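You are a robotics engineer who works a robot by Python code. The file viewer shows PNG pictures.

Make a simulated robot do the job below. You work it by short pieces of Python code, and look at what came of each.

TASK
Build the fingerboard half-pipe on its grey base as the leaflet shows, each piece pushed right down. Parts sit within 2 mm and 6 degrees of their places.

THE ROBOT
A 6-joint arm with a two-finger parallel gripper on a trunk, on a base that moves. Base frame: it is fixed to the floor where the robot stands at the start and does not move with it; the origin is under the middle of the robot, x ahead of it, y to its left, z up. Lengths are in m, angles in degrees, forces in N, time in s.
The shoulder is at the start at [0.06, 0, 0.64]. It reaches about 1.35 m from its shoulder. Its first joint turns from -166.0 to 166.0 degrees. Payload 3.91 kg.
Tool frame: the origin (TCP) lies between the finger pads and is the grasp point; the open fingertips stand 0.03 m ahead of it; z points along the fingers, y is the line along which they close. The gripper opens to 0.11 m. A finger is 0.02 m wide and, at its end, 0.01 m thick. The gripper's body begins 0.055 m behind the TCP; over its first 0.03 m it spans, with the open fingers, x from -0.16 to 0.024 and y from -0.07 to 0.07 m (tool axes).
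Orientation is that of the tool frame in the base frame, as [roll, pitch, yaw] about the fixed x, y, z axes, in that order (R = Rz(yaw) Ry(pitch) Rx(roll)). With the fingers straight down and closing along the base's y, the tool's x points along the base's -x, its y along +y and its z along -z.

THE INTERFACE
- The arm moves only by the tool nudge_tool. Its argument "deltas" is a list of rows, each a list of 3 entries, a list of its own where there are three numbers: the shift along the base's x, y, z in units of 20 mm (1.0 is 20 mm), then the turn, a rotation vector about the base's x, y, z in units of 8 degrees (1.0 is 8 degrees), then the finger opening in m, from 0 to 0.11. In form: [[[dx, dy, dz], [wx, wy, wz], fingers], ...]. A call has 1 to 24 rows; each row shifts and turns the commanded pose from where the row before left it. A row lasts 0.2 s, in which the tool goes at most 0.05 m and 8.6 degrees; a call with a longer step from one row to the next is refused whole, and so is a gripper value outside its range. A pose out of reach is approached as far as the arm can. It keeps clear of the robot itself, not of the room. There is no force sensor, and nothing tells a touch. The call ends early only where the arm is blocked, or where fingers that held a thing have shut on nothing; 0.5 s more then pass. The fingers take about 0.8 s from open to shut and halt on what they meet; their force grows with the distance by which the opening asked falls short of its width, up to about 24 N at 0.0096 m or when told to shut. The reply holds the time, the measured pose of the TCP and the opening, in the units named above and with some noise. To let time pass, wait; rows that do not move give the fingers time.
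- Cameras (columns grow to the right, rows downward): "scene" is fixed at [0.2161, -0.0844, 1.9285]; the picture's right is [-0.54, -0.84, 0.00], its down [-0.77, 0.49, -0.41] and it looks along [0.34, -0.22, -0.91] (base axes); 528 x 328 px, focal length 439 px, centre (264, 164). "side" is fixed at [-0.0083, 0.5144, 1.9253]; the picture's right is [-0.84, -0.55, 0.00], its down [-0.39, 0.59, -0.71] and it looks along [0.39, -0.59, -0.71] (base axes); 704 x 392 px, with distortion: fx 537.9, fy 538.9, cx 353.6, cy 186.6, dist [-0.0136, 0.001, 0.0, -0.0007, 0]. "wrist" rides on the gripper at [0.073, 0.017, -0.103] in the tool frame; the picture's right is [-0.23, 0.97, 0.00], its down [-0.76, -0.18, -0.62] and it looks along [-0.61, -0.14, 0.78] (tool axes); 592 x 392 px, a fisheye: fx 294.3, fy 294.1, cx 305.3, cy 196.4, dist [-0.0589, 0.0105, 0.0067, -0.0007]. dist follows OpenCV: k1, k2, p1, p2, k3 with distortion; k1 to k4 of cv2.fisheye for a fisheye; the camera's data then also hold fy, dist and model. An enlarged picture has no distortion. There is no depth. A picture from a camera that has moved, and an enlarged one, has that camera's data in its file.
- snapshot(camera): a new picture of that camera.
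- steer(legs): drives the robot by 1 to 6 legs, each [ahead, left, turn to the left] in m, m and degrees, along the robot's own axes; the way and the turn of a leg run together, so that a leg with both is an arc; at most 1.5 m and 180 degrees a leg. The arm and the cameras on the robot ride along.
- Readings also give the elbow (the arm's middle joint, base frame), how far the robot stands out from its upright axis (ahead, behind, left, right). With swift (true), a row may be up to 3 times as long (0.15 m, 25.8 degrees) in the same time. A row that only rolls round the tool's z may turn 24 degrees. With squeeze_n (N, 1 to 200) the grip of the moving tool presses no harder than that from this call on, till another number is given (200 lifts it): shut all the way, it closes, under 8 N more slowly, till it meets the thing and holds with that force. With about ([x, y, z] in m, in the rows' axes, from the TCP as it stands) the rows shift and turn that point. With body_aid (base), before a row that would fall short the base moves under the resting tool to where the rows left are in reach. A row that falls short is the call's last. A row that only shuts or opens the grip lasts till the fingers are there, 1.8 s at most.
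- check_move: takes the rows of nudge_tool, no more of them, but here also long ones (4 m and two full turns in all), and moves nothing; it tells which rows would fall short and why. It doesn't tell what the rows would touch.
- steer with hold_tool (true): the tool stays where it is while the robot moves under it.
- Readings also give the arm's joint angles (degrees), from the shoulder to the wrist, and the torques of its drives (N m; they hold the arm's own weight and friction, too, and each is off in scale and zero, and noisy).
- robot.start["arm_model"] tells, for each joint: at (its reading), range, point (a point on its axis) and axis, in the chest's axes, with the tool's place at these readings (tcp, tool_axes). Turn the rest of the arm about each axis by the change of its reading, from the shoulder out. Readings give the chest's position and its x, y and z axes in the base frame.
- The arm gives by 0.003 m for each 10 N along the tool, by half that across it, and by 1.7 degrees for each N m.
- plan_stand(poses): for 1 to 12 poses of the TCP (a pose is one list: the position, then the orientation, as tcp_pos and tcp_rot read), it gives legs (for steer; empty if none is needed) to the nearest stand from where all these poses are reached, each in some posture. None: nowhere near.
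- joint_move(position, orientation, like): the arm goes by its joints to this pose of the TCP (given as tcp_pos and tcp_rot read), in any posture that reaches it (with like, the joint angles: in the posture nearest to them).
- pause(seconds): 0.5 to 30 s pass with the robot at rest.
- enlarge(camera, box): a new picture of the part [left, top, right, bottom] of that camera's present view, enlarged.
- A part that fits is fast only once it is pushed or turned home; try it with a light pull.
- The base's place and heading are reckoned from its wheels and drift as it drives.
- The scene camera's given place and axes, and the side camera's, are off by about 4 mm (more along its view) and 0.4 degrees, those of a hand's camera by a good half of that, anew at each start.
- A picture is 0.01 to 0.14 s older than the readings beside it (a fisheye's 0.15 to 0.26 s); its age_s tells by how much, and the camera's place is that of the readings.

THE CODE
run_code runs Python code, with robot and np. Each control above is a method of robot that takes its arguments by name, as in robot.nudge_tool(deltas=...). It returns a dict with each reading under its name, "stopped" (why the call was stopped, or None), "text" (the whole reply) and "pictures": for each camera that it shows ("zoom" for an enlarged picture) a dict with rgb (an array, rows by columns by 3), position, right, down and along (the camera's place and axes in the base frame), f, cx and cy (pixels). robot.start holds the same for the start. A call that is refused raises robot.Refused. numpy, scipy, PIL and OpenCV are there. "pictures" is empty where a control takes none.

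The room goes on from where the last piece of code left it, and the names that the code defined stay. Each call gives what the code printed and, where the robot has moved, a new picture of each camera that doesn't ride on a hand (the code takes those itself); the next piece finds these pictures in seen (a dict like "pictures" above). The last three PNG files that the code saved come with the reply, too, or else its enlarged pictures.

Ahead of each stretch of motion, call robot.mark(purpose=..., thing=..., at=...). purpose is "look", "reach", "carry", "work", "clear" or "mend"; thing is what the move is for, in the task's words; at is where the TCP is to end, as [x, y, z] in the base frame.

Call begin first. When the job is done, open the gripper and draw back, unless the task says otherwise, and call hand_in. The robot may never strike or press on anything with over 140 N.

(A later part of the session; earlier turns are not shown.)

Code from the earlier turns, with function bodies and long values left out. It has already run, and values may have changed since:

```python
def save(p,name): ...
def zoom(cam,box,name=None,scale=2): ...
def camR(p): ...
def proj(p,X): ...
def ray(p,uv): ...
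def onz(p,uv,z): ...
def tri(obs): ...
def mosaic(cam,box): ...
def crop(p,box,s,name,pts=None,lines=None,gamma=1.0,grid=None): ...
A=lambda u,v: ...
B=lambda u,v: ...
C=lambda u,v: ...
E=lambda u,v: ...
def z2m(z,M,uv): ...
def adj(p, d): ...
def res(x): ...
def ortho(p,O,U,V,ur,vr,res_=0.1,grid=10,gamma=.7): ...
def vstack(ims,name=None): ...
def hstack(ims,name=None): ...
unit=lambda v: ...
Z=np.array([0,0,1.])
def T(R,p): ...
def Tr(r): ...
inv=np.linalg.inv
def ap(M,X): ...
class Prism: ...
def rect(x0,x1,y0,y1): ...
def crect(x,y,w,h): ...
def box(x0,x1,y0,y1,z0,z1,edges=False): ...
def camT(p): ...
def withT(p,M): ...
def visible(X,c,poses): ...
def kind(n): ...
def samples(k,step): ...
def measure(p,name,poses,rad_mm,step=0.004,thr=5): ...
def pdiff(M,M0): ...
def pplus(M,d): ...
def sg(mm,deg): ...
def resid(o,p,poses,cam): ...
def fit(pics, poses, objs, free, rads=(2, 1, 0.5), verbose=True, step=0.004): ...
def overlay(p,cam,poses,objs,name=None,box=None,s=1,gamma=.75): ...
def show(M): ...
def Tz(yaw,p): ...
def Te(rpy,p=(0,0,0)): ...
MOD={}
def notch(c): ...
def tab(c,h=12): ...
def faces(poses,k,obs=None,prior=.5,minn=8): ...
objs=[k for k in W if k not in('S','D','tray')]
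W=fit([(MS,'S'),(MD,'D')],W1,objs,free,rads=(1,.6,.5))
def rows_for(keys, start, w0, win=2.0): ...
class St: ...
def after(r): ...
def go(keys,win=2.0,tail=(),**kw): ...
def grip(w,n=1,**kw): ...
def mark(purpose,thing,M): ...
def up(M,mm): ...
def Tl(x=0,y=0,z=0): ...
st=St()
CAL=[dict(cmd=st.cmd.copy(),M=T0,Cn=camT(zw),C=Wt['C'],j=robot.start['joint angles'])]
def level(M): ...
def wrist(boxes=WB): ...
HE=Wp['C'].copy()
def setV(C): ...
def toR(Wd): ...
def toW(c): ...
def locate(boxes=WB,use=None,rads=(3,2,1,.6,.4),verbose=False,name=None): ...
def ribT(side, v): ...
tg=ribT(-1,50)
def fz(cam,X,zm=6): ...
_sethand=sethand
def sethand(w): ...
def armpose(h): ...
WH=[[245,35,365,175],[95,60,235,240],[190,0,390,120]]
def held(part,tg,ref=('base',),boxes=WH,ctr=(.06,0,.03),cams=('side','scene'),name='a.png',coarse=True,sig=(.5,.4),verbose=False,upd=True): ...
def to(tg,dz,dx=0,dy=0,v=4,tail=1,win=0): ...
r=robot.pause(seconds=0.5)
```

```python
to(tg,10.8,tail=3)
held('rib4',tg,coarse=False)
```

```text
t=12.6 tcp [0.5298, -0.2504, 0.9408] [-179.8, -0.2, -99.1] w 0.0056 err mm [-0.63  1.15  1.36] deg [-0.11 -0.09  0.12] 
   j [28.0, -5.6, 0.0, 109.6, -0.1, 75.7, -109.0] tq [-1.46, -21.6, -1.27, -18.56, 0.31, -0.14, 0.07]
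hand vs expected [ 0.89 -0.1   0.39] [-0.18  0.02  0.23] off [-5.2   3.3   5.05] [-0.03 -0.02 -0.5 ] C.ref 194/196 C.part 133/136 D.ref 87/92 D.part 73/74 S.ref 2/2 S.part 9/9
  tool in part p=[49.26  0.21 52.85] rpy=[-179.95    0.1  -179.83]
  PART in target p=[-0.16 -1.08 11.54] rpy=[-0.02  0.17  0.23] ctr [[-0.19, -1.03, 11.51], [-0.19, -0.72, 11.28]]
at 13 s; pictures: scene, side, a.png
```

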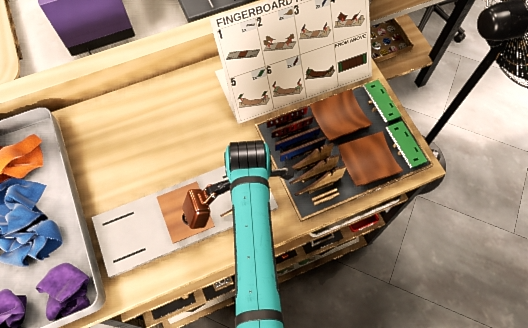

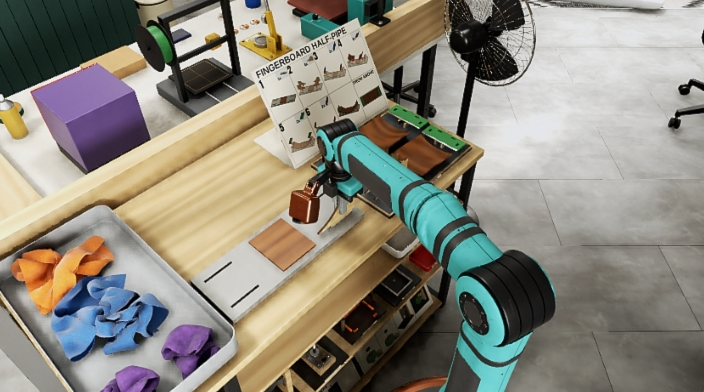

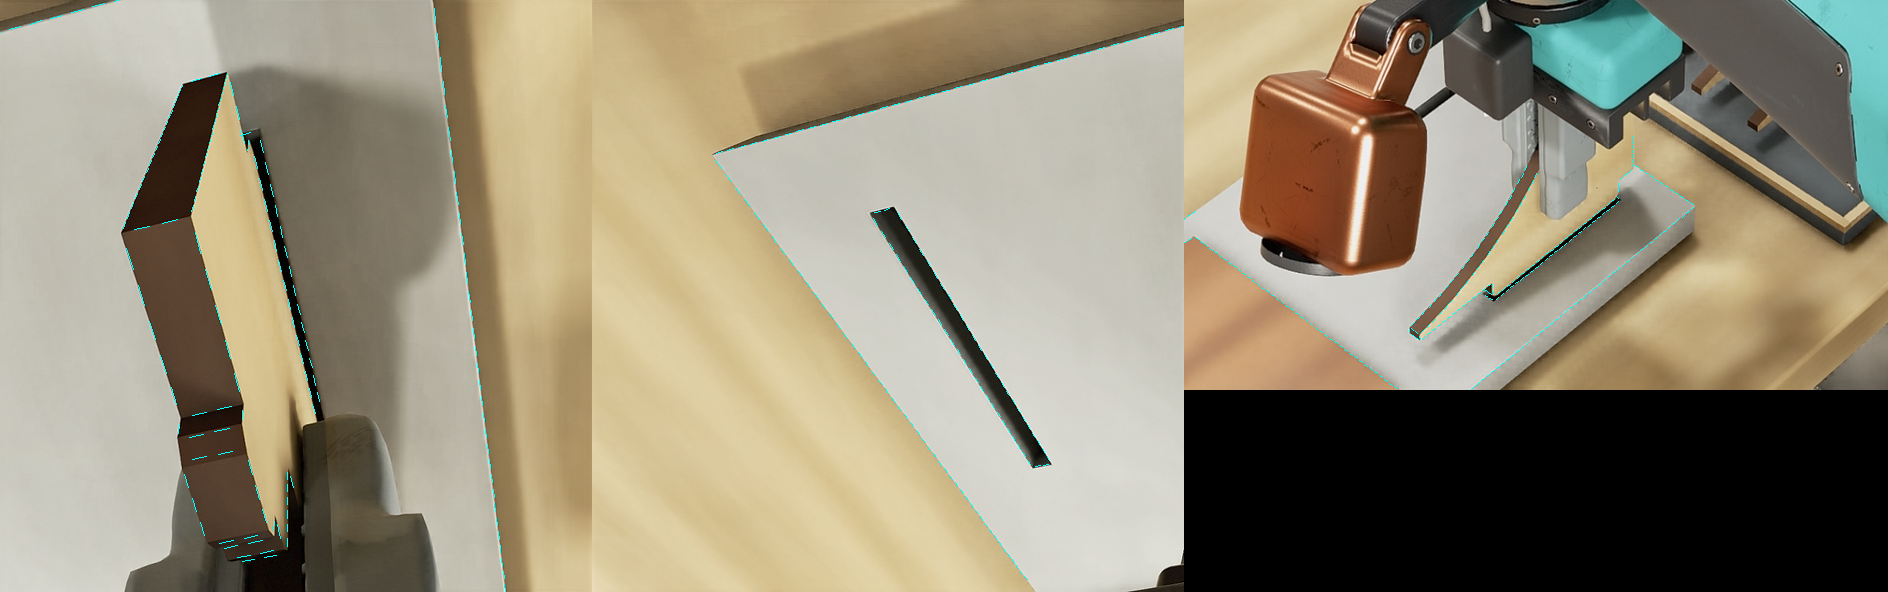

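```python
go([(up(st.cmd,-2.5),0,4)],win=0,tail=[0]*3)
held('rib4',tg,coarse=False)
```

```text
t=13.5 tcp [0.53, -0.2495, 0.9375] [-179.8, -0.2, -99.1] w 0.0056 err mm [-0.43  2.05  0.56] deg [-0.11 -0.09  0.12] 
   j [28.0, -5.7, 0.0, 109.9, -0.1, 75.4, -109.0] tq [-1.14, -20.92, -1.15, -18.8, 0.26, 0.06, -0.01]
hand vs expected [-0.78  0.47  0.17] [-0.06 -0.03 -0.01] off [-4.43  2.82  4.88] [ 0.03  0.01 -0.49] C.ref 176/191 C.part 133/135 D.ref 84/92 D.part 62/64 S.part 10/10
  tool in part p=[49.32  0.16 52.53] rpy=[-179.99    0.03 -179.84]
  PART in target p=[ 0.14 -0.28  9.53] rpy=[-0.11  0.16  0.23] ctr [[0.11, -0.25, 9.5], [0.11, 0.07, 9.28]]
at 14 s; pictures: scene, side, a.png
```

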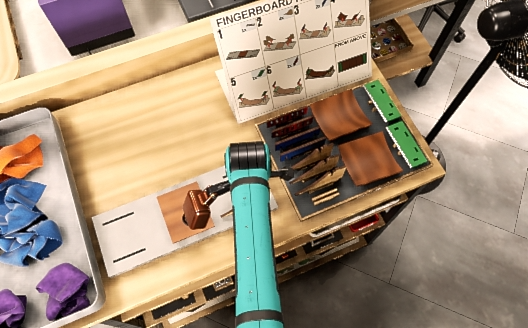

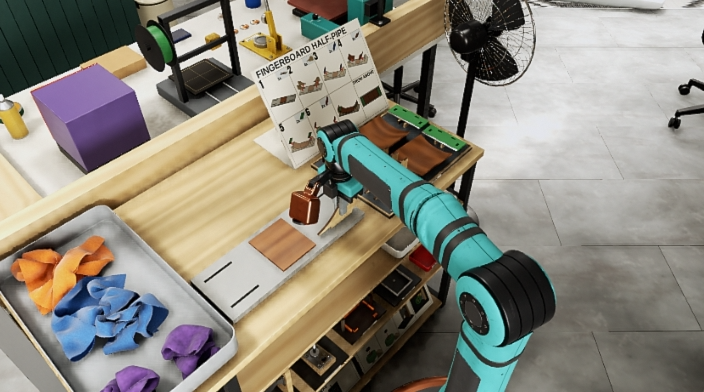

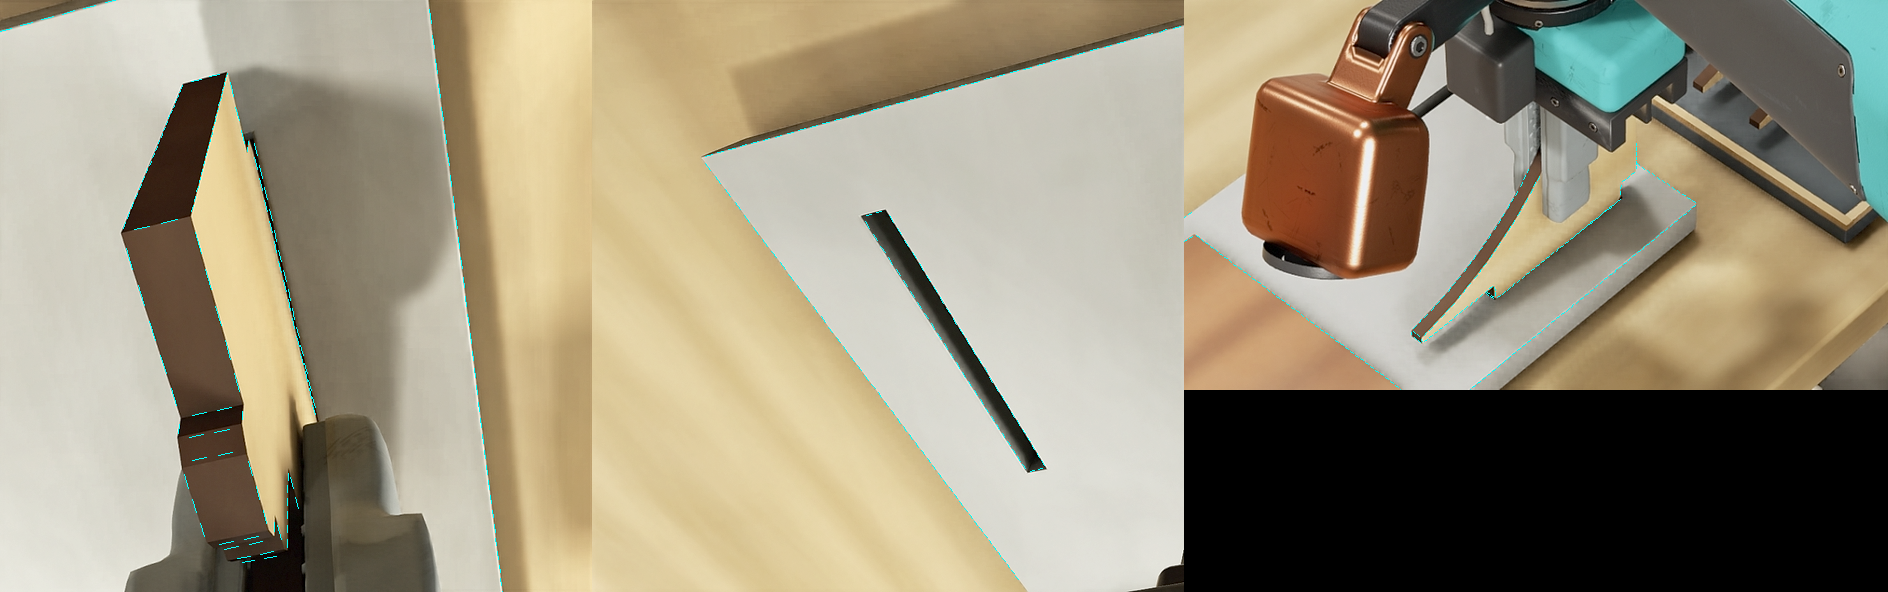

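```python
mark('work','side rib 1',toR(tg@st.G))
go([(up(st.cmd,-5),0,2.5)],win=0,tail=[0]*3)
held('rib4',tg,coarse=True)
```

```text
t=14.6 tcp [0.5299, -0.2515, 0.9336] [-179.8, -0.2, -99.1] w 0.0056 err mm [-0.53  0.05  1.66] deg [-0.11 -0.09  0.12] 
   j [28.0, -5.6, 0.0, 110.3, -0.1, 75.0, -109.0] tq [-0.96, -21.8, -1.06, -19.1, 0.31, -0.11, 0.12]
hand vs expected [-0.1  -0.21  0.24] [-0.01 -0.06 -0.01] off [-4.32  3.03  4.65] [ 0.04  0.07 -0.48] C.ref 185/187 C.part 117/120 D.ref 87/94 D.part 54/54 S.ref 1/1 S.part 9/9
  tool in part p=[49.26  0.21 52.69] rpy=[ 179.98    0.05 -179.81]
  PART in target p=[-0.05 -0.29  4.62] rpy=[-0.19  0.18  0.19] ctr [[-0.08, -0.29, 4.58], [-0.08, -0.03, 4.34]]
at 15 s; pictures: scene, side, a.png
```

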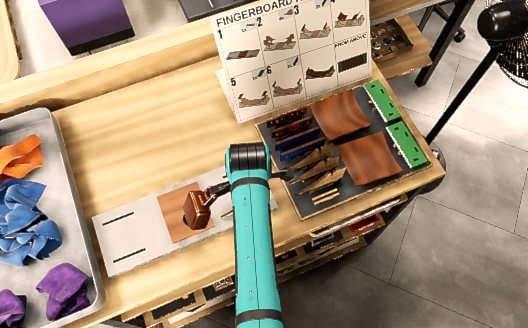

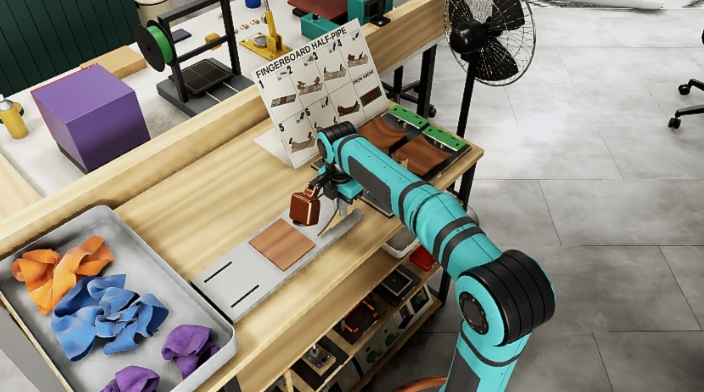

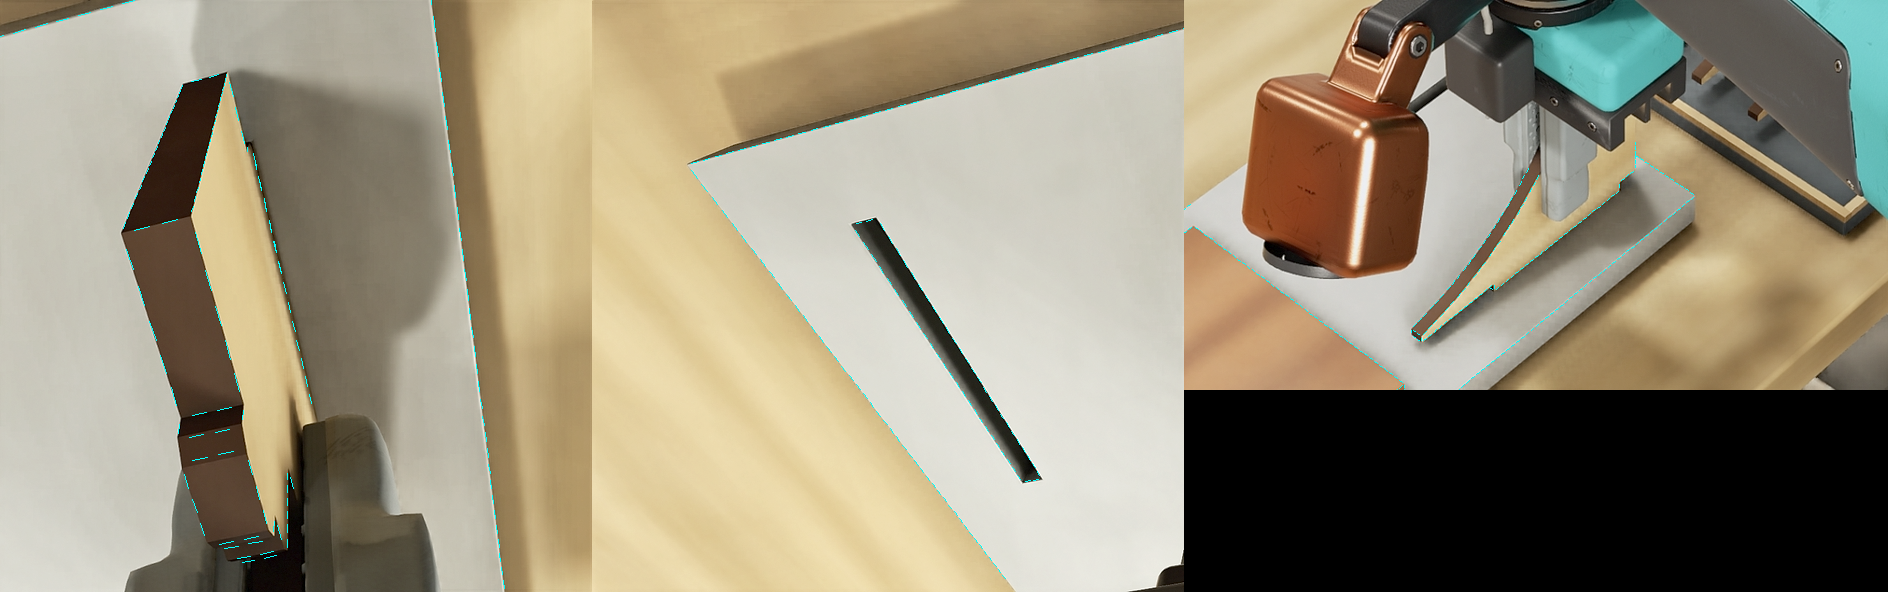

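```python
free_off=st.off.copy()
go([(up(st.cmd,-8.5),0,3)],win=0,tail=[0]*3)
st.off[2]-=0.0035
held('rib4',tg,coarse=True,sig=(1,.6))
```

```text
t=15.9 tcp [0.53, -0.2503, 0.9287] [-179.7, 0.0, -99.0] w 0.0056 err mm [-0.43  1.25  5.26] deg [ 0.07 -0.22  0.22] 
   j [28.1, -5.4, 0.0, 110.7, 0.0, 74.5, -109.1] tq [-1.87, -12.98, -0.91, -12.08, 0.38, 0.0, 0.04]
hand vs expected [-0.06 -0.13  0.86] [ 0.13 -0.04 -0.  ] off [-4.26  3.16  0.29] [-0.08  0.11 -0.48] C.ref 182/187 C.part 109/111 D.ref 85/96 D.part 53/53 S.ref 1/1 S.part 7/7
  tool in part p=[49.28  0.19 52.69] rpy=[ 179.99   -0.01 -179.84]
  PART in target p=[-0.03 -0.27  0.32] rpy=[-0.2  -0.01  0.22] ctr [[-0.03, -0.26, 0.32], [-0.03, 0.04, 0.34]]
at 16 s; pictures: scene, side, a.png
```

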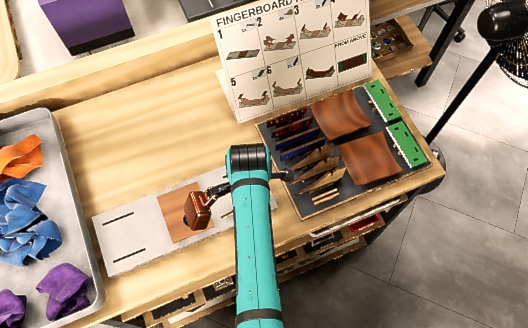

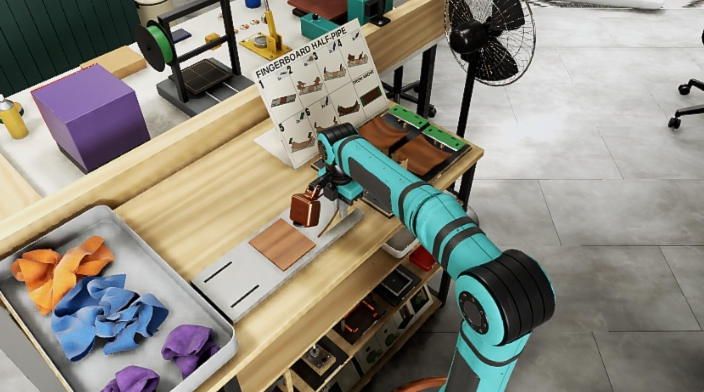

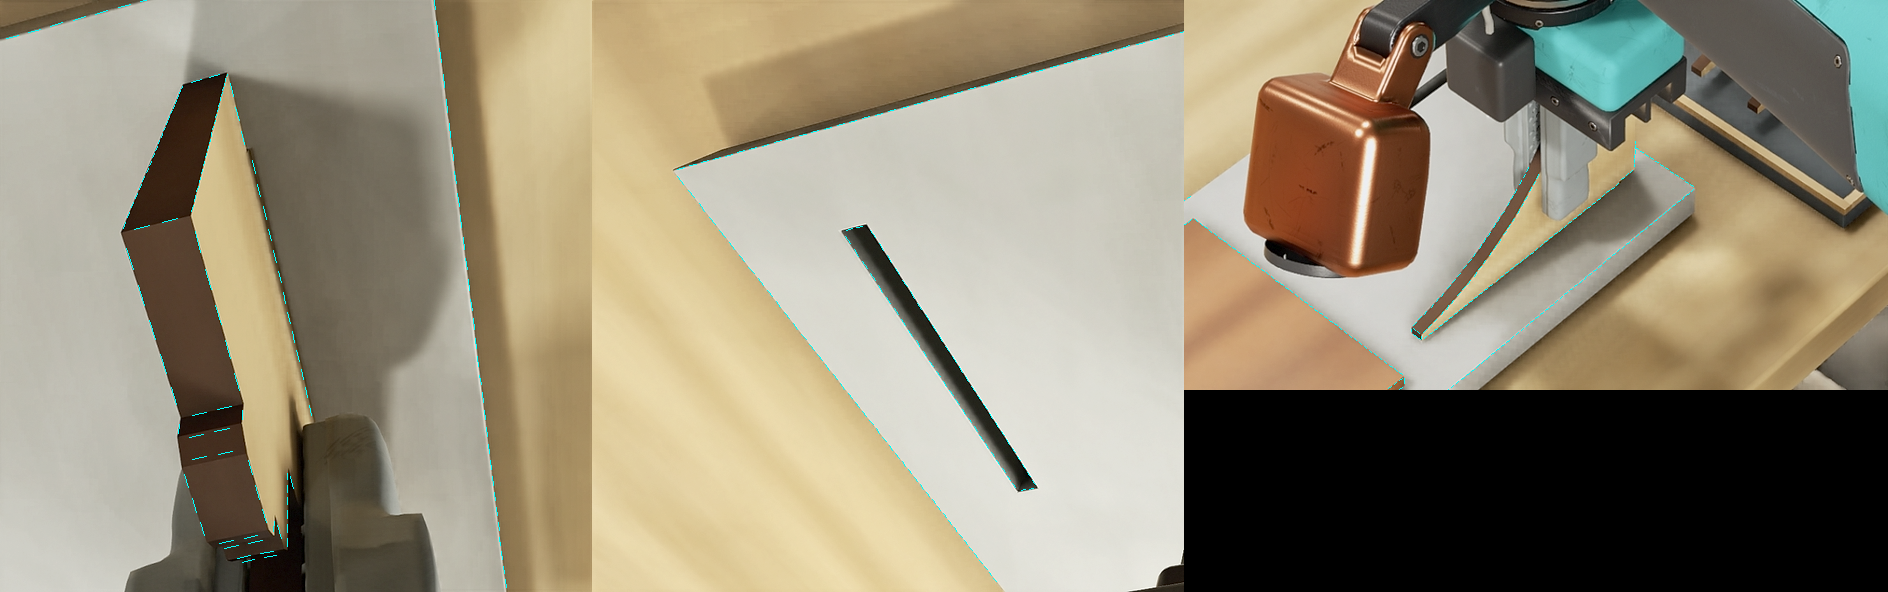

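```python
go([(up(st.cmd,6.0),0,3)],win=0,tail=[0]*3)
st.off[2]+=0.0053
held('rib4',tg,coarse=True,sig=(1,.6))
```

```text
t=17.0 tcp [0.5304, -0.2501, 0.9291] [-179.8, -0.2, -98.9] w 0.0056 err mm [-0.03  1.45 -0.34] deg [-0.11 -0.09  0.32] 
   j [28.1, -5.5, 0.0, 110.6, -0.1, 74.6, -109.0] tq [-1.04, -22.28, -0.99, -18.98, 0.37, -0.01, -0.03]
hand vs expected [ 0.14  0.04 -0.3 ] [-0.1   0.13 -0.  ] off [-4.4   3.12  5.89] [ 0.02 -0.01 -0.48] C.ref 180/186 C.part 109/111 D.ref 87/96 D.part 53/53 S.ref 1/1 S.part 10/10
  tool in part p=[49.29  0.18 52.68] rpy=[-180.     -0.01 -179.85]
  PART in target p=[-0.1  -0.29  0.83] rpy=[-0.08  0.11  0.23] ctr [[-0.12, -0.26, 0.81], [-0.12, 0.05, 0.66]]
at 17 s; pictures: scene, side, a.png
```

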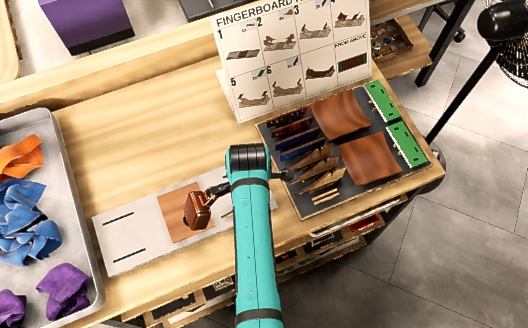

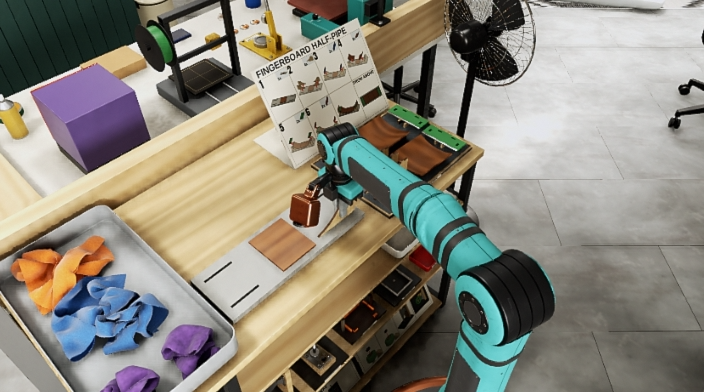

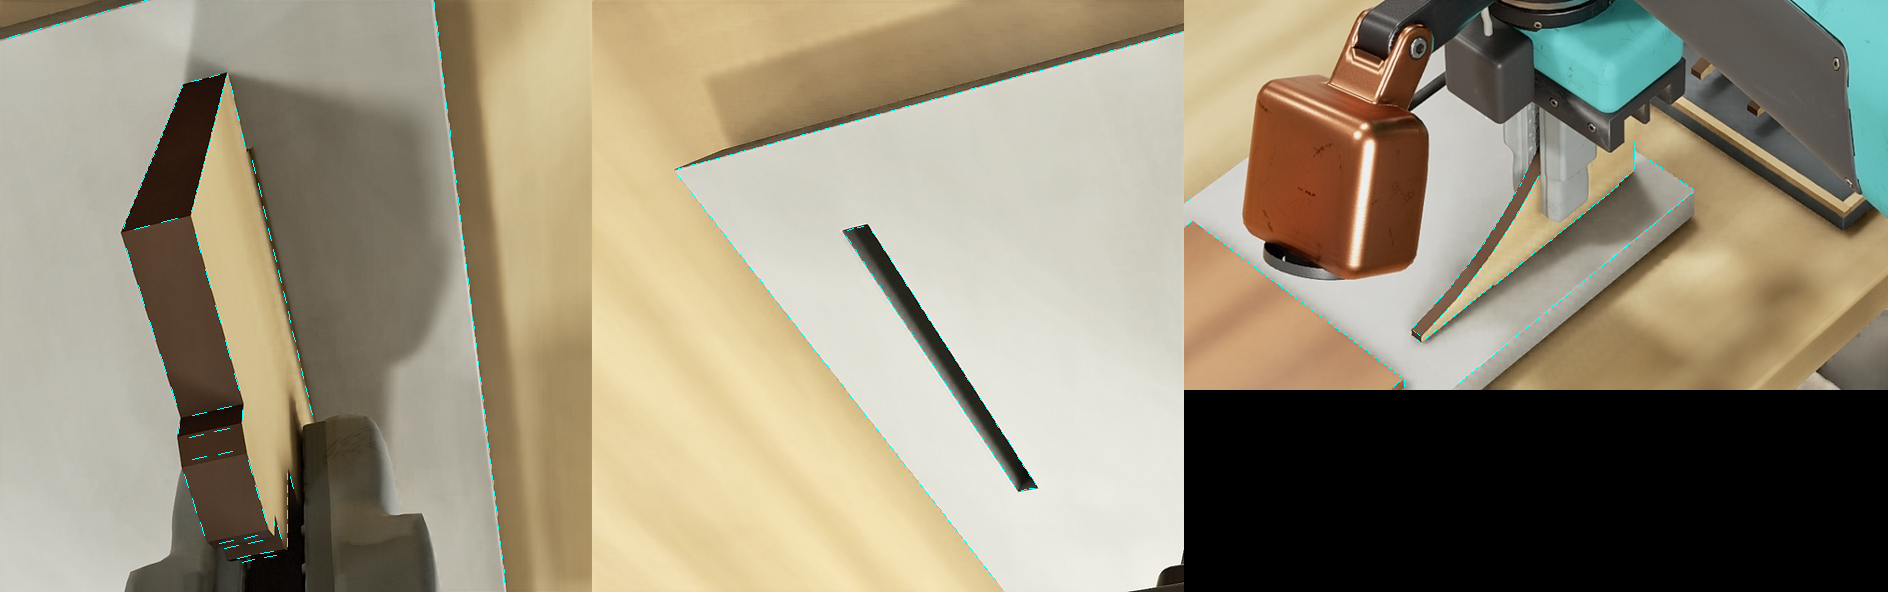

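```python
go([(up(st.cmd,1.5),0,3)],win=0,tail=[0]*3)
held('rib4',tg,coarse=True,sig=(1,.6))
```

```text
t=17.9 tcp [0.5296, -0.25, 0.9319] [-179.7, -0.2, -98.9] w 0.0056 err mm [-0.83  1.55  0.96] deg [-0.13 -0.19  0.32] 
   j [28.1, -5.6, 0.0, 110.5, -0.1, 74.8, -109.1] tq [-1.13, -21.21, -1.26, -19.36, 0.38, 0.04, 0.05]
hand vs expected [-0.36  0.21  0.65] [-0.07 -0.04 -0.07] off [-4.04  2.92  5.24] [ 0.09  0.02 -0.41] C.ref 189/191 C.part 109/113 D.ref 88/96 D.part 52/52 S.ref 1/1 S.part 9/9
  tool in part p=[49.38  0.15 52.3 ] rpy=[ 179.94   -0.07 -179.8 ]
  PART in target p=[-0.04  0.14  3.37] rpy=[-0.19  0.12  0.11] ctr [[-0.06, 0.13, 3.34], [-0.06, 0.28, 3.18]]
at 18 s; pictures: scene, side, a.png
```

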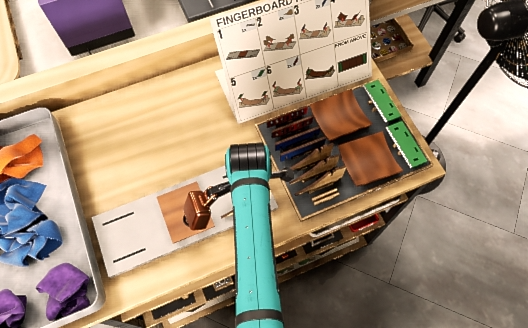

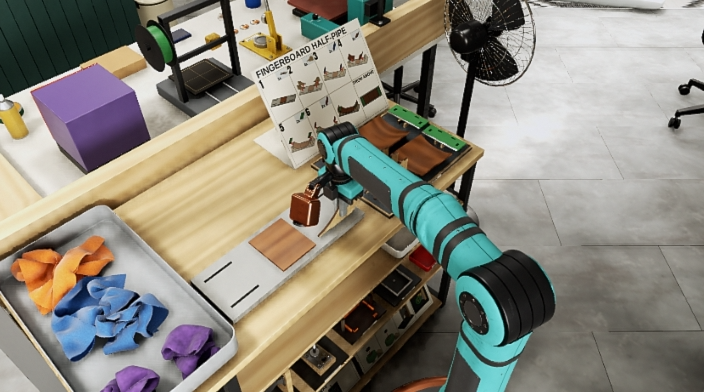

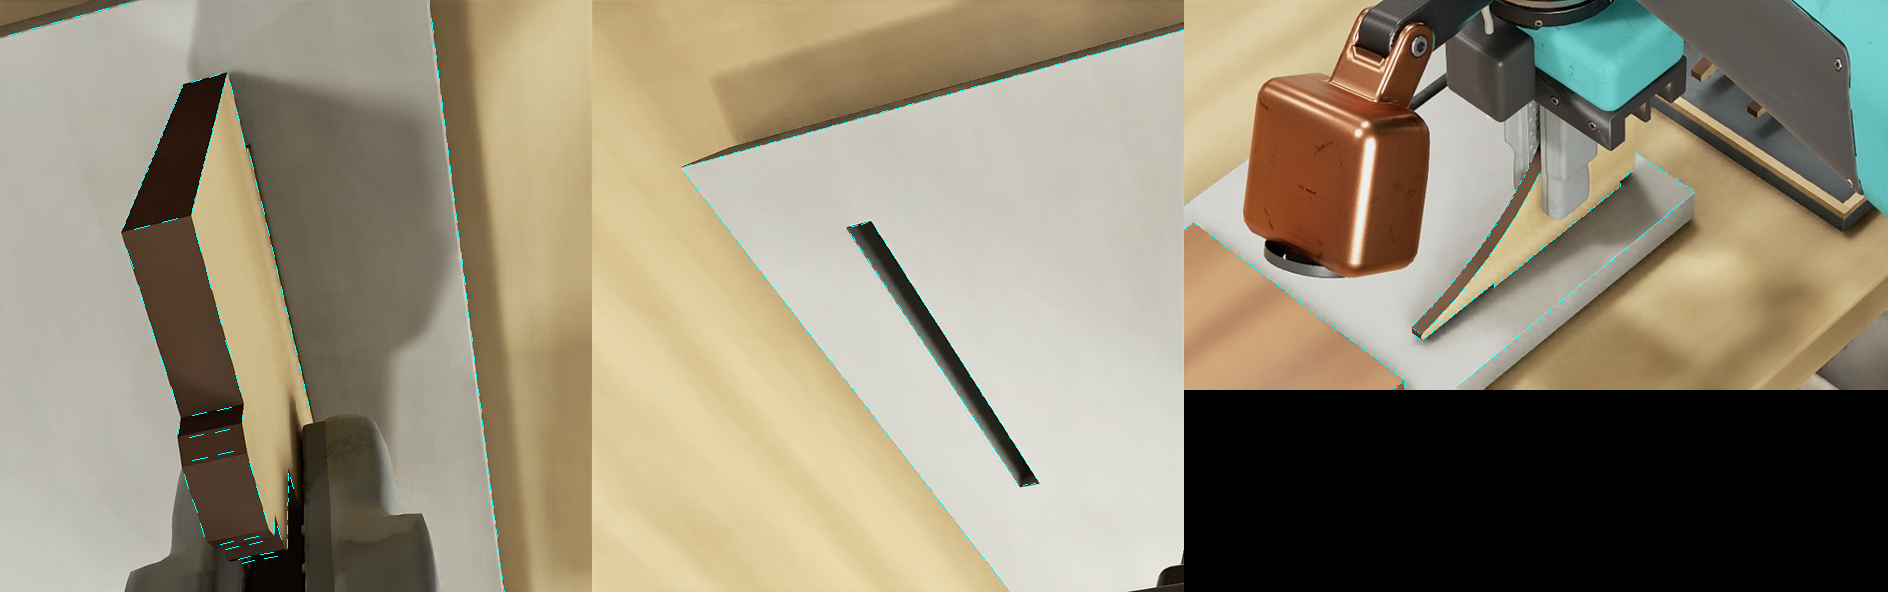

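```python
go([(up(st.cmd,5.5),0,3)],win=0,tail=[0])
go([(up(st.cmd,-18.5),0,3)],win=0,tail=[0]*3)
st.off[2]-=0.0095
held('rib4',tg,coarse=True,sig=(1.5,.6))
```

```text
t=18.7 tcp [0.5304, -0.2497, 0.9373] [-179.8, -0.2, -98.9] w 0.0056 err mm [-0.03  1.85  0.86] deg [-0.11 -0.09  0.32] 
   j [28.1, -5.6, 0.0, 110.0, -0.1, 75.3, -109.1] tq [-1.08, -20.69, -1.55, -19.02, 0.29, -0.11, 0.03]
t=20.7 tcp [0.5301, -0.2511, 0.9263] [-179.7, -0.1, -99.0] w 0.0059 err mm [-0.33  0.45  8.36] deg [-0.03 -0.2   0.22] 
   j [28.0, -5.4, 0.0, 110.9, -0.1, 74.1, -109.0] tq [-2.57, -10.11, -1.43, -8.71, 0.7, 0.18, 0.03]
hand vs expected [ 0.16 -0.09 -1.1 ] [-0.02 -0.12  0.06] off [-4.2   3.01 -3.15] [ 0.1   0.14 -0.47] C.ref 184/186 C.part 109/111 D.ref 83/97 D.part 53/53 S.ref 1/1 S.part 8/8
  tool in part p=[49.13  0.2  50.69] rpy=[ 179.99   -0.2  -179.81]
  PART in target p=[ 0.26 -0.21  0.25] rpy=[-0.26 -0.02  0.18] ctr [[0.27, -0.22, 0.25], [0.27, 0.03, 0.28]]
at 21 s; pictures: scene, side, a.png
```

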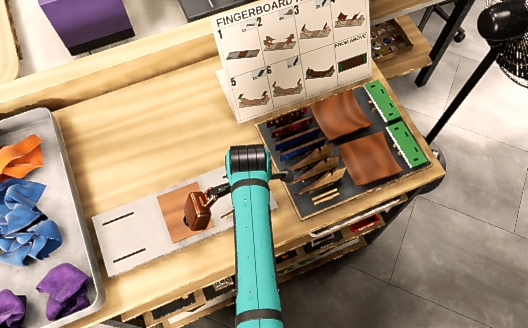

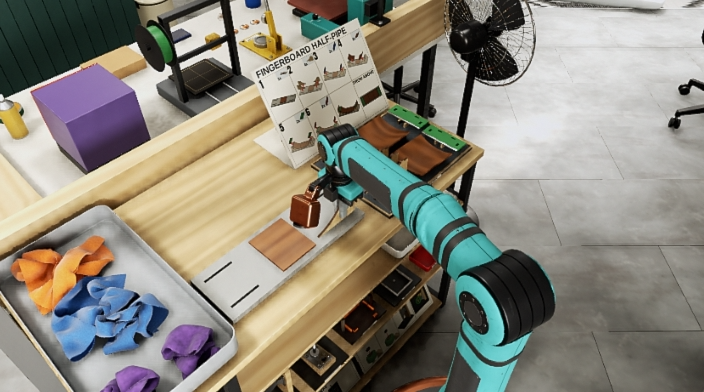

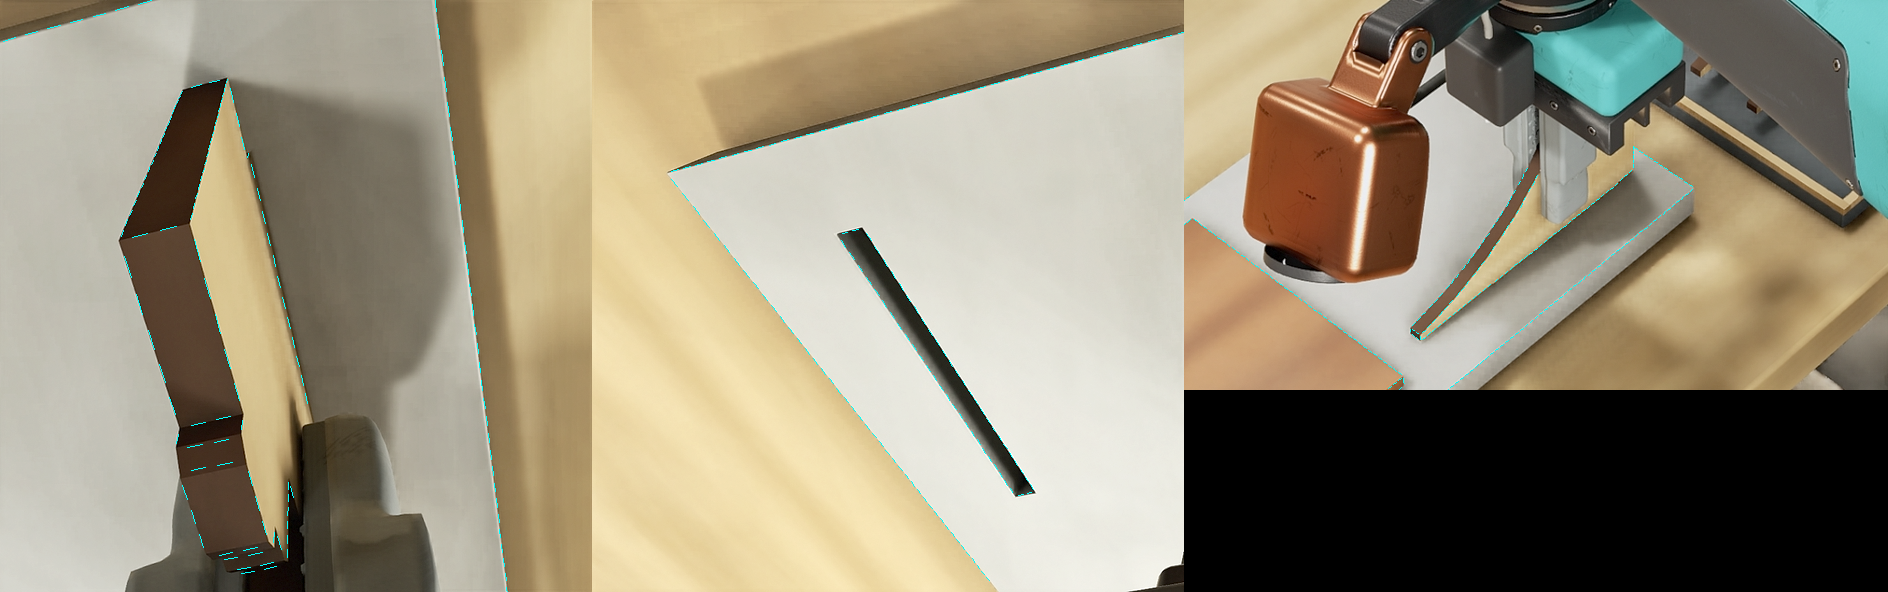

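```python
go([(up(st.cmd,9.9),0,3)],win=0,tail=[0]*3)
st.off[2]+=0.0085
held('rib4',tg,coarse=True,sig=(1,.6))
```

```text
t=22.2 tcp [0.5299, -0.2508, 0.9288] [-179.9, -0.1, -99.1] w 0.0059 err mm [-0.53  0.75  0.96] deg [ 0.   -0.    0.12] 
   j [28.1, -5.5, 0.0, 110.7, -0.1, 74.5, -109.0] tq [-1.34, -22.18, -0.88, -19.12, 0.29, -0.01, 0.03]
hand vs expected [ 0.17 -0.14  0.15] [0.08 0.12 0.02] off [-4.37  3.15  5.19] [ 0.02  0.02 -0.49] C.ref 178/184 C.part 109/111 D.ref 83/97 D.part 52/52 S.ref 1/1 S.part 10/10
  tool in part p=[49.17  0.18 50.55] rpy=[ 180.     -0.21 -179.79]
  PART in target p=[ 0.17 -0.26  1.88] rpy=[-0.12 -0.09  0.19] ctr [[0.19, -0.25, 1.9], [0.19, 0.01, 2.02]]
at 22 s; pictures: scene, side, a.png
```

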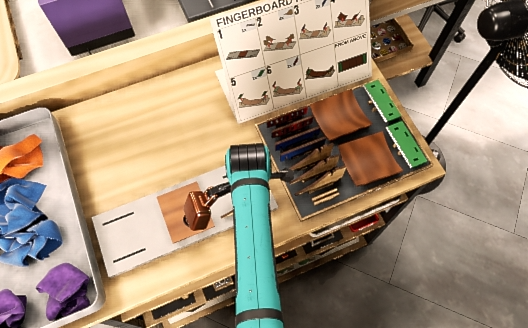

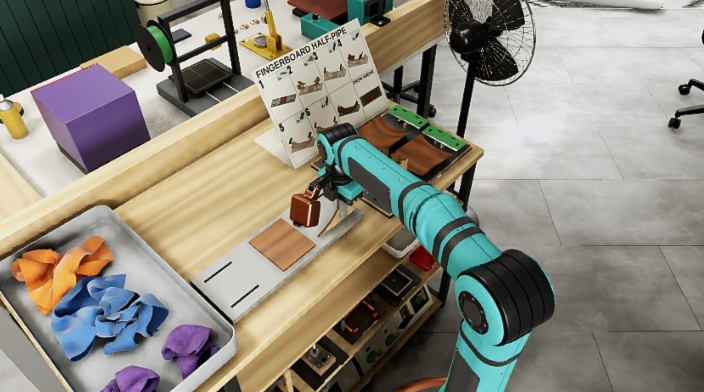

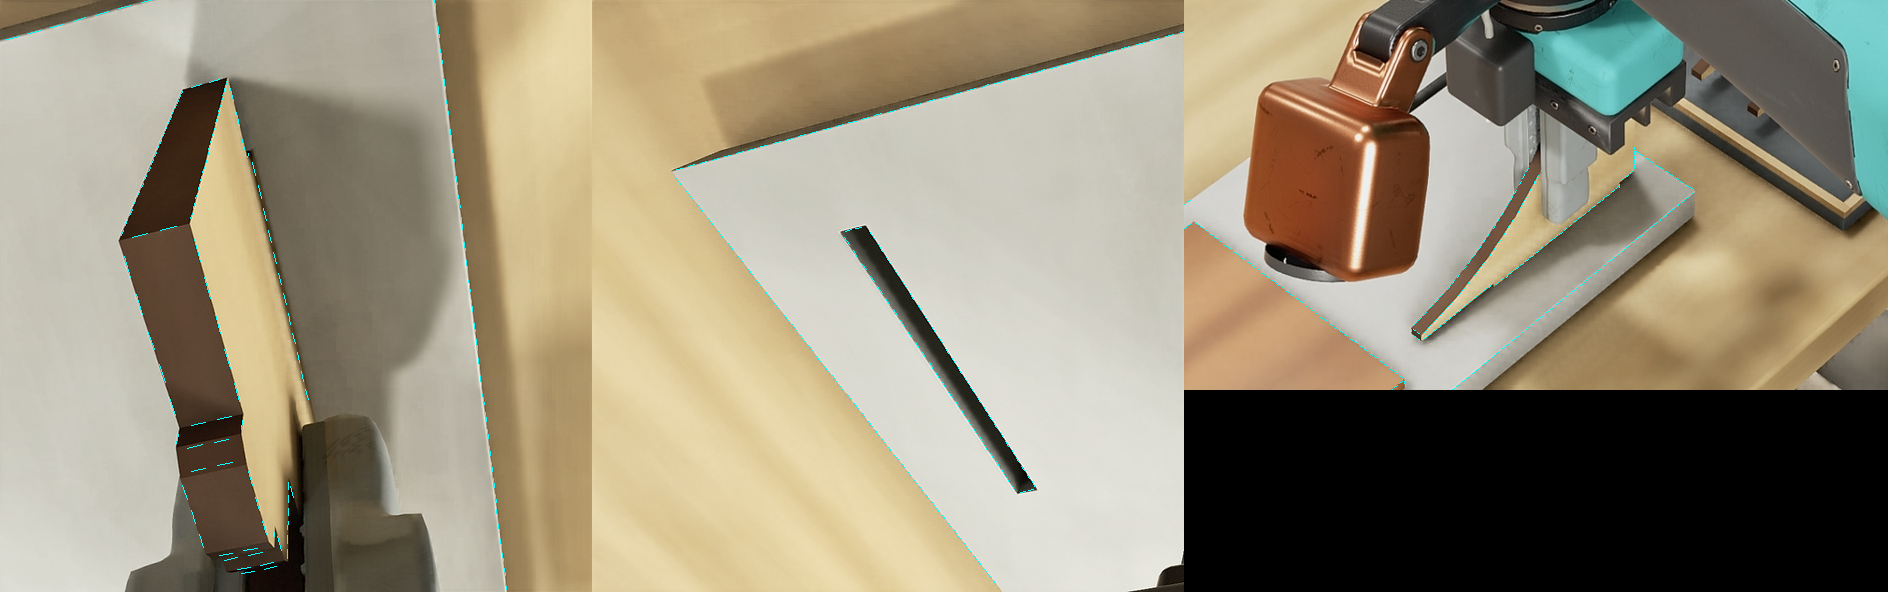

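```python
OFF={'Rn':np.r_[np.array([-4.35,3.1,4.9])/1000,np.radians([-.1,0,-.33])],'tray':np.r_[np.array([-5.6,2.6,4.8])/1000,np.radians([-.08,-.15,-.36])]}
go([(up(st.cmd,-4.5),0,3)],win=0,tail=[0])
mark('clear','side rib 1',up(st.cmd,70));grip(.021)
W['rib4']=tg@Tl(0,0,.25)
st.off=OFF['tray'].copy()
G_back=T(Te([180,0,180.2])[:3,:3],[.049,.0002,.052]);G_tip=T(Te([180,0,.2])[:3,:3],[.049,-.0002,.052])
gW=level(W['rib3'])@G_back
mark('reach','side rib 2',toR(gW))
go([(up(st.cmd,78),.021,24),(toR(up(gW,76)),.021,38),(toR(up(gW,30)),.019,20),(toR(gW),.015,14)],tail=[.015]*2)
TB=[[230,20,400,190],[60,40,260,230]]
locate(TB,name='a.png');print(show(inv(W['rib3'])@st.V))
def check(parts,ctr,ref=('base',),rads=(2,1,.6,.4),name='b.png',tgs=None,zm=6,sig=(2,2)):
    sethand(st.width);h=toW(st.cmd);Wt=dict(W,hand=h,arm=armpose(h));ctr=np.atleast_2d(ctr)
    pf=[(fz(c,x,zm),k) for x in ctr for c,k in(('side','D'),('scene','S'))]
    Wt=fit(pf,Wt,list(parts)+list(ref),{k:(W[k],sg(*sig)) for k in parts},rads=rads)
    for k in parts:W[k]=Wt[k];print(k,'in its place:',show(inv(TG[k])@W[k]) if k in TG else show(W[k]))
    if name:vstack([hstack([overlay(p,c,Wt,list(parts)+list(ref),s=1.3) for p,c in pf[i:i+2]]) for i in range(0,len(pf),2)],name)
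    st.pf=pf
TG={'rib4':tg}
check(['rib4'],ap(tg,[.06,-.03,.02]))
```

```text
t=22.9 tcp [0.5298, -0.2496, 0.927] [-179.6, -0.2, -99.0] w 0.0059 err mm [-0.63  1.95  3.66] deg [-0.14 -0.29  0.22] 
   j [28.1, -5.6, 0.0, 111.0, -0.1, 74.0, -109.0] tq [-1.04, -17.34, -1.18, -13.78, 0.31, 0.63, 0.04]
t=23.6 tcp [0.53, -0.2493, 0.923] [-179.7, -0.1, -99.0] w 0.0204 err mm [-0.43  2.25 -0.34] deg [-0.03 -0.2   0.22] 
   j [28.1, -5.5, 0.0, 111.3, 0.0, 73.7, -109.0] tq [-1.61, -22.42, -0.83, -18.84, 0.29, 0.03, 0.1]
t=27.2 tcp [0.4784, -0.442, 0.9299] [-179.9, -0.1, -99.5] w 0.0146 err mm [-1.33  0.46  1.49] deg [-0.03  0.07 -0.05] 
   j [46.6, 1.7, 0.0, 102.9, 0.1, 75.1, -127.2] tq [-1.83, -29.11, -0.89, -18.6, 0.39, -0.06, 0.17]
hand p=[ 483.98 -446.28  924.38] rpy=[-179.95    0.06  -99.19] vs expected [-1.35 -1.22  0.78] [ 0.05 -0.06 -0.1 ] n 670 in 644 off [-4.25  3.82  4.02] [-0.13 -0.09 -0.26]
p=[47.54  1.37 52.81] rpy=[-179.91    0.1  -179.9 ]
  rib4 D n=115 in=112 med=0.06mm | S n=94 in=89 med=0.07mm
  base D n=205 in=204 med=0.07mm | S n=99 in=99 med=0.07mm
rib4 in its place: p=[0.52 0.18 0.22] rpy=[ 0.19 -0.11  0.14]
at 27 s; pictures: scene, side, a.png, b.png
```

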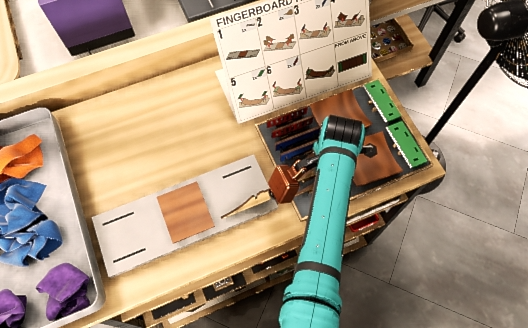

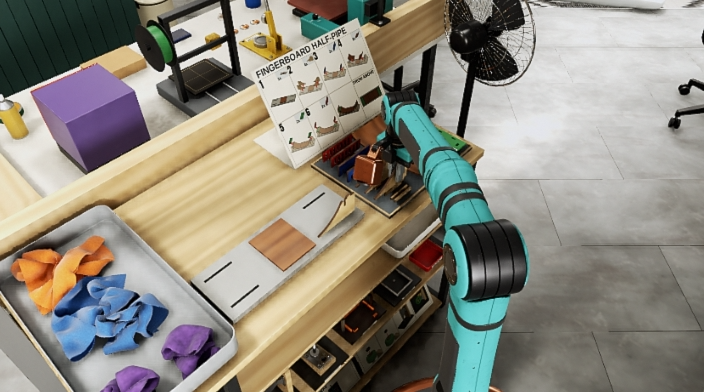

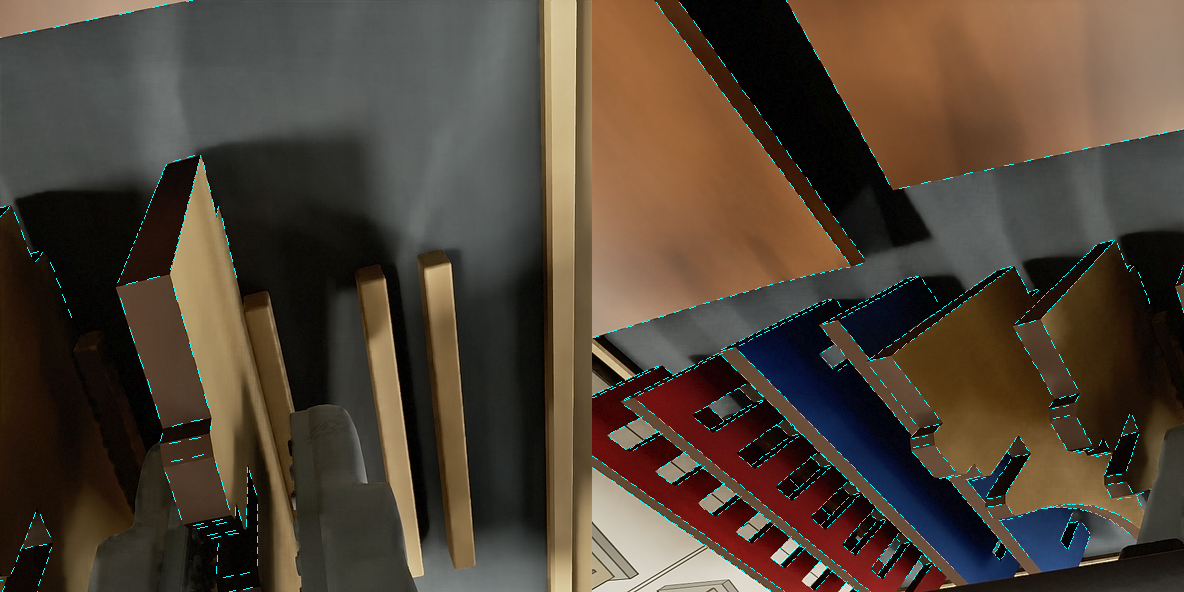

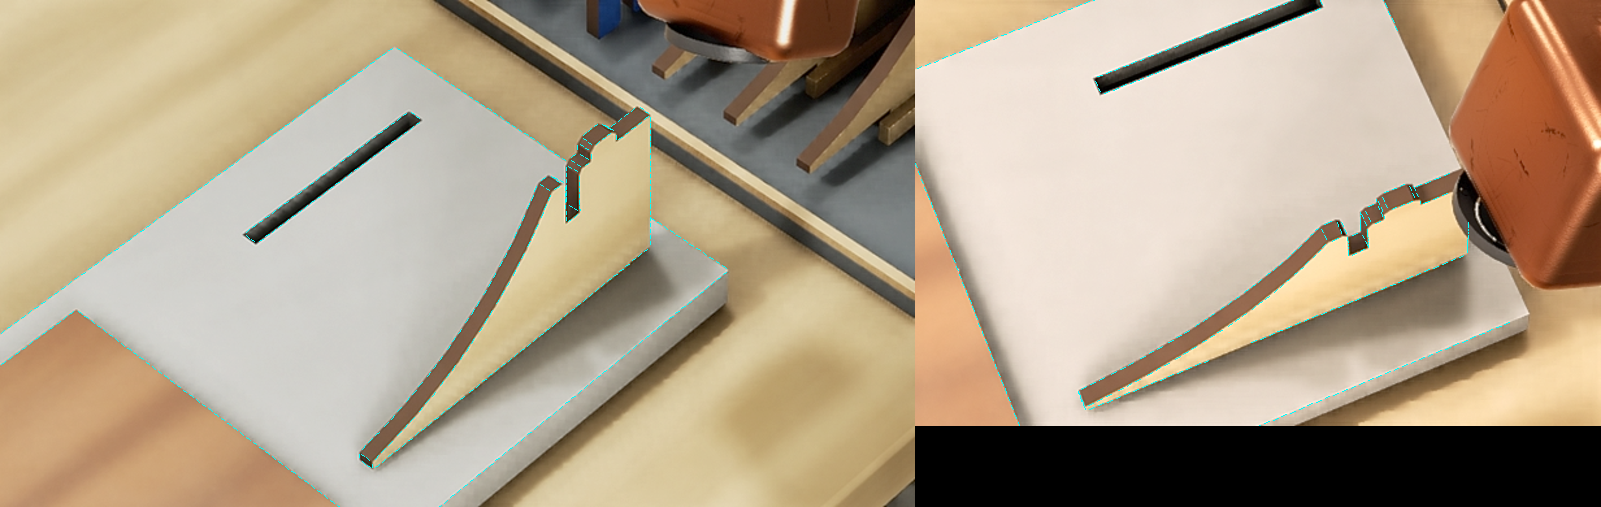

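```python
from scipy.spatial import cKDTree
def cloud(prs,h=.002):
    out=[]
    for pr in prs:
        zs=np.linspace(pr.lo,pr.hi,max(2,int((pr.hi-pr.lo)/h)+1));b2=np.concatenate([np.linspace(a,b,max(2,int(np.linalg.norm(b-a)/h)+1)) for a,b in zip(pr.A,pr.B)])
        lo,hi=pr.A.min(0),pr.A.max(0);g=np.stack(np.meshgrid(np.arange(lo[0],hi[0],h)+1e-5,np.arange(lo[1],hi[1],h)+1e-5),-1).reshape(-1,2);e=pr.B-pr.A
        with np.errstate(all='ignore'):ins=(((pr.A[None,:,1]>g[:,1:2])!=(pr.B[None,:,1]>g[:,1:2]))&(g[:,0:1]<pr.A[None,:,0]+(g[:,1:2]-pr.A[None,:,1])*e[None,:,0]/e[None,:,1])).sum(1)%2==1
        g=g[ins];q=np.concatenate([np.c_[b2,np.full(len(b2),z)] for z in zs]+[np.c_[g,np.full(len(g),z)] for z in(pr.lo,pr.hi)])
        X=np.zeros_like(q);X[:,list(pr.ax)]=q;out.append(X)
    return np.concatenate(out)
CL={k:cloud(MOD[k]) for k in('base','rib','brace','rail','deck','sheet','tray')};KT={k:cKDTree(v) for k,v in CL.items()}
# surroundings in the base plate's frame: table, bin with rags, leaflet
lf=ap(inv(W['base']),np.array([[.7627,-.3492,.856],[.9148,-.3752,1.1307],[.689,-.7631,.856]]))*1000;print(lf)
ENV={'table':cloud([box(-690,700,-520,178,-40,-14)],.004),'bin':cloud([box(226,620,-450,140,-14,45),box(280,600,-400,120,45,95)],.004),'leaflet':cloud([Prism([[(lf[0,1]+3,lf[0,2]),(lf[1,1]+3,lf[1,2]),(lf[1,1]-3,lf[1,2])]],(1,2,0),lf[2,0]-10,lf[0,0]+5)],.004)}
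ET={k:cKDTree(v) for k,v in ENV.items()}
HB={'body':cloud([box(-24,24,-55,55,-135,-55),box(-52,-20,-22,22,-105,-60)],.004),'gadget':cloud([box(-160,-105,-35,48,-130,-63),box(-110,0,-20,20,-150,-115)],.004),'cam':cloud([box(55,100,-8,42,-135,-92)],.004),'wrist':cloud([box(-48,48,-50,50,-255,-135)],.006)}
FG=cloud([box(-10,10,0,10,3,30),box(-10,10,0,14,-55,4)],.0015)
def clear(path,part=None,G=None,ignore=(),top=6,sub=3,start=None):
    best={};prev=toW(st.cmd) if start is None else start
    for i,(Mc,w) in enumerate(path):
        Mw=toW(Mc) if start is None else Mc;d=pdiff(Mw,prev)
        for s in range(1,sub+1):
            M=pplus(prev,d*s/sub);mv=dict(HB);h=max(w,.004)/2;mv['fingers']=np.r_[FG+[0,h,0],FG*[1,-1,1]-[0,h,0]]
            if part:mv['part']=ap(inv(G),CL[kind(part)][::3])
            for a,Xa in mv.items():
                for n in [k for k in W if kind(k) in KT and k!=part and k not in ignore]+list(ENV):
                    tr,Mo=(ET[n],W['base']) if n in ENV else (KT[kind(n)],W[n]);Xl=ap(inv(Mo)@M,Xa)
                    Xl=Xl[((Xl>tr.mins-.025)&(Xl<tr.maxes+.025)).all(1)]
                    if len(Xl):
                        dd=tr.query(Xl,distance_upper_bound=.025)[0].min()
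                        if dd<best.get((a,n),(1,))[0]:best[(a,n)]=(dd,i)
        prev=Mw
    print('rows',len(path),'clearances:','; '.join('%s-%s %.1f@%d'%(*k,v[0]*1000,v[1]) for k,v in sorted(best.items(),key=lambda x:x[1])[:top]))
def plan(keys,part=None,win=2,**kw):
    rows,path=rows_for(keys,st.cmd,st.w,win);clear(path,part,st.G if part else None,**kw);return rows
def take(part,Gn,boxes=TB):
    grip(0.0);objs.remove(part);G=inv(W[part])@st.V
    st.G=T(Gn[:3,:3],[G[0,3],Gn[1,3],G[2,3]])
take('rib3',G_back)
tg=TG['rib3']=ribT(-1,-50);gp=tg@st.G;st.off=OFF['Rn'].copy()
keys=[(up(st.cmd,88),0,22),(toR(up(gp,70)),0,38),(toR(up(gp,14.5)),0,18)]
rows=plan(keys,'rib3')
```

```text
[[-218.2992 -189.8099  -14.1476]
 [-219.8459 -344.1145  260.549 ]
 [-638.6491 -182.6822  -14.1429]]
t=27.8 tcp [0.479, -0.4413, 0.9303] [-180.0, -0.1, -99.5] w 0.0058 err mm [-0.73  1.16  1.89] deg [-0.02  0.17 -0.05] 
   j [46.6, 1.8, 0.0, 102.9, 0.1, 75.1, -127.2] tq [-1.43, -29.23, -1.64, -18.38, 0.08, 0.16, 0.15]
rows 16 clearances: part-tray 0.9@0; part-base 4.5@15; part-table 6.3@0; part-rib2 11.3@6; fingers-rib2 16.3@0; part-sheet2 21.3@0
at 28 s; pictures: scene, side
```

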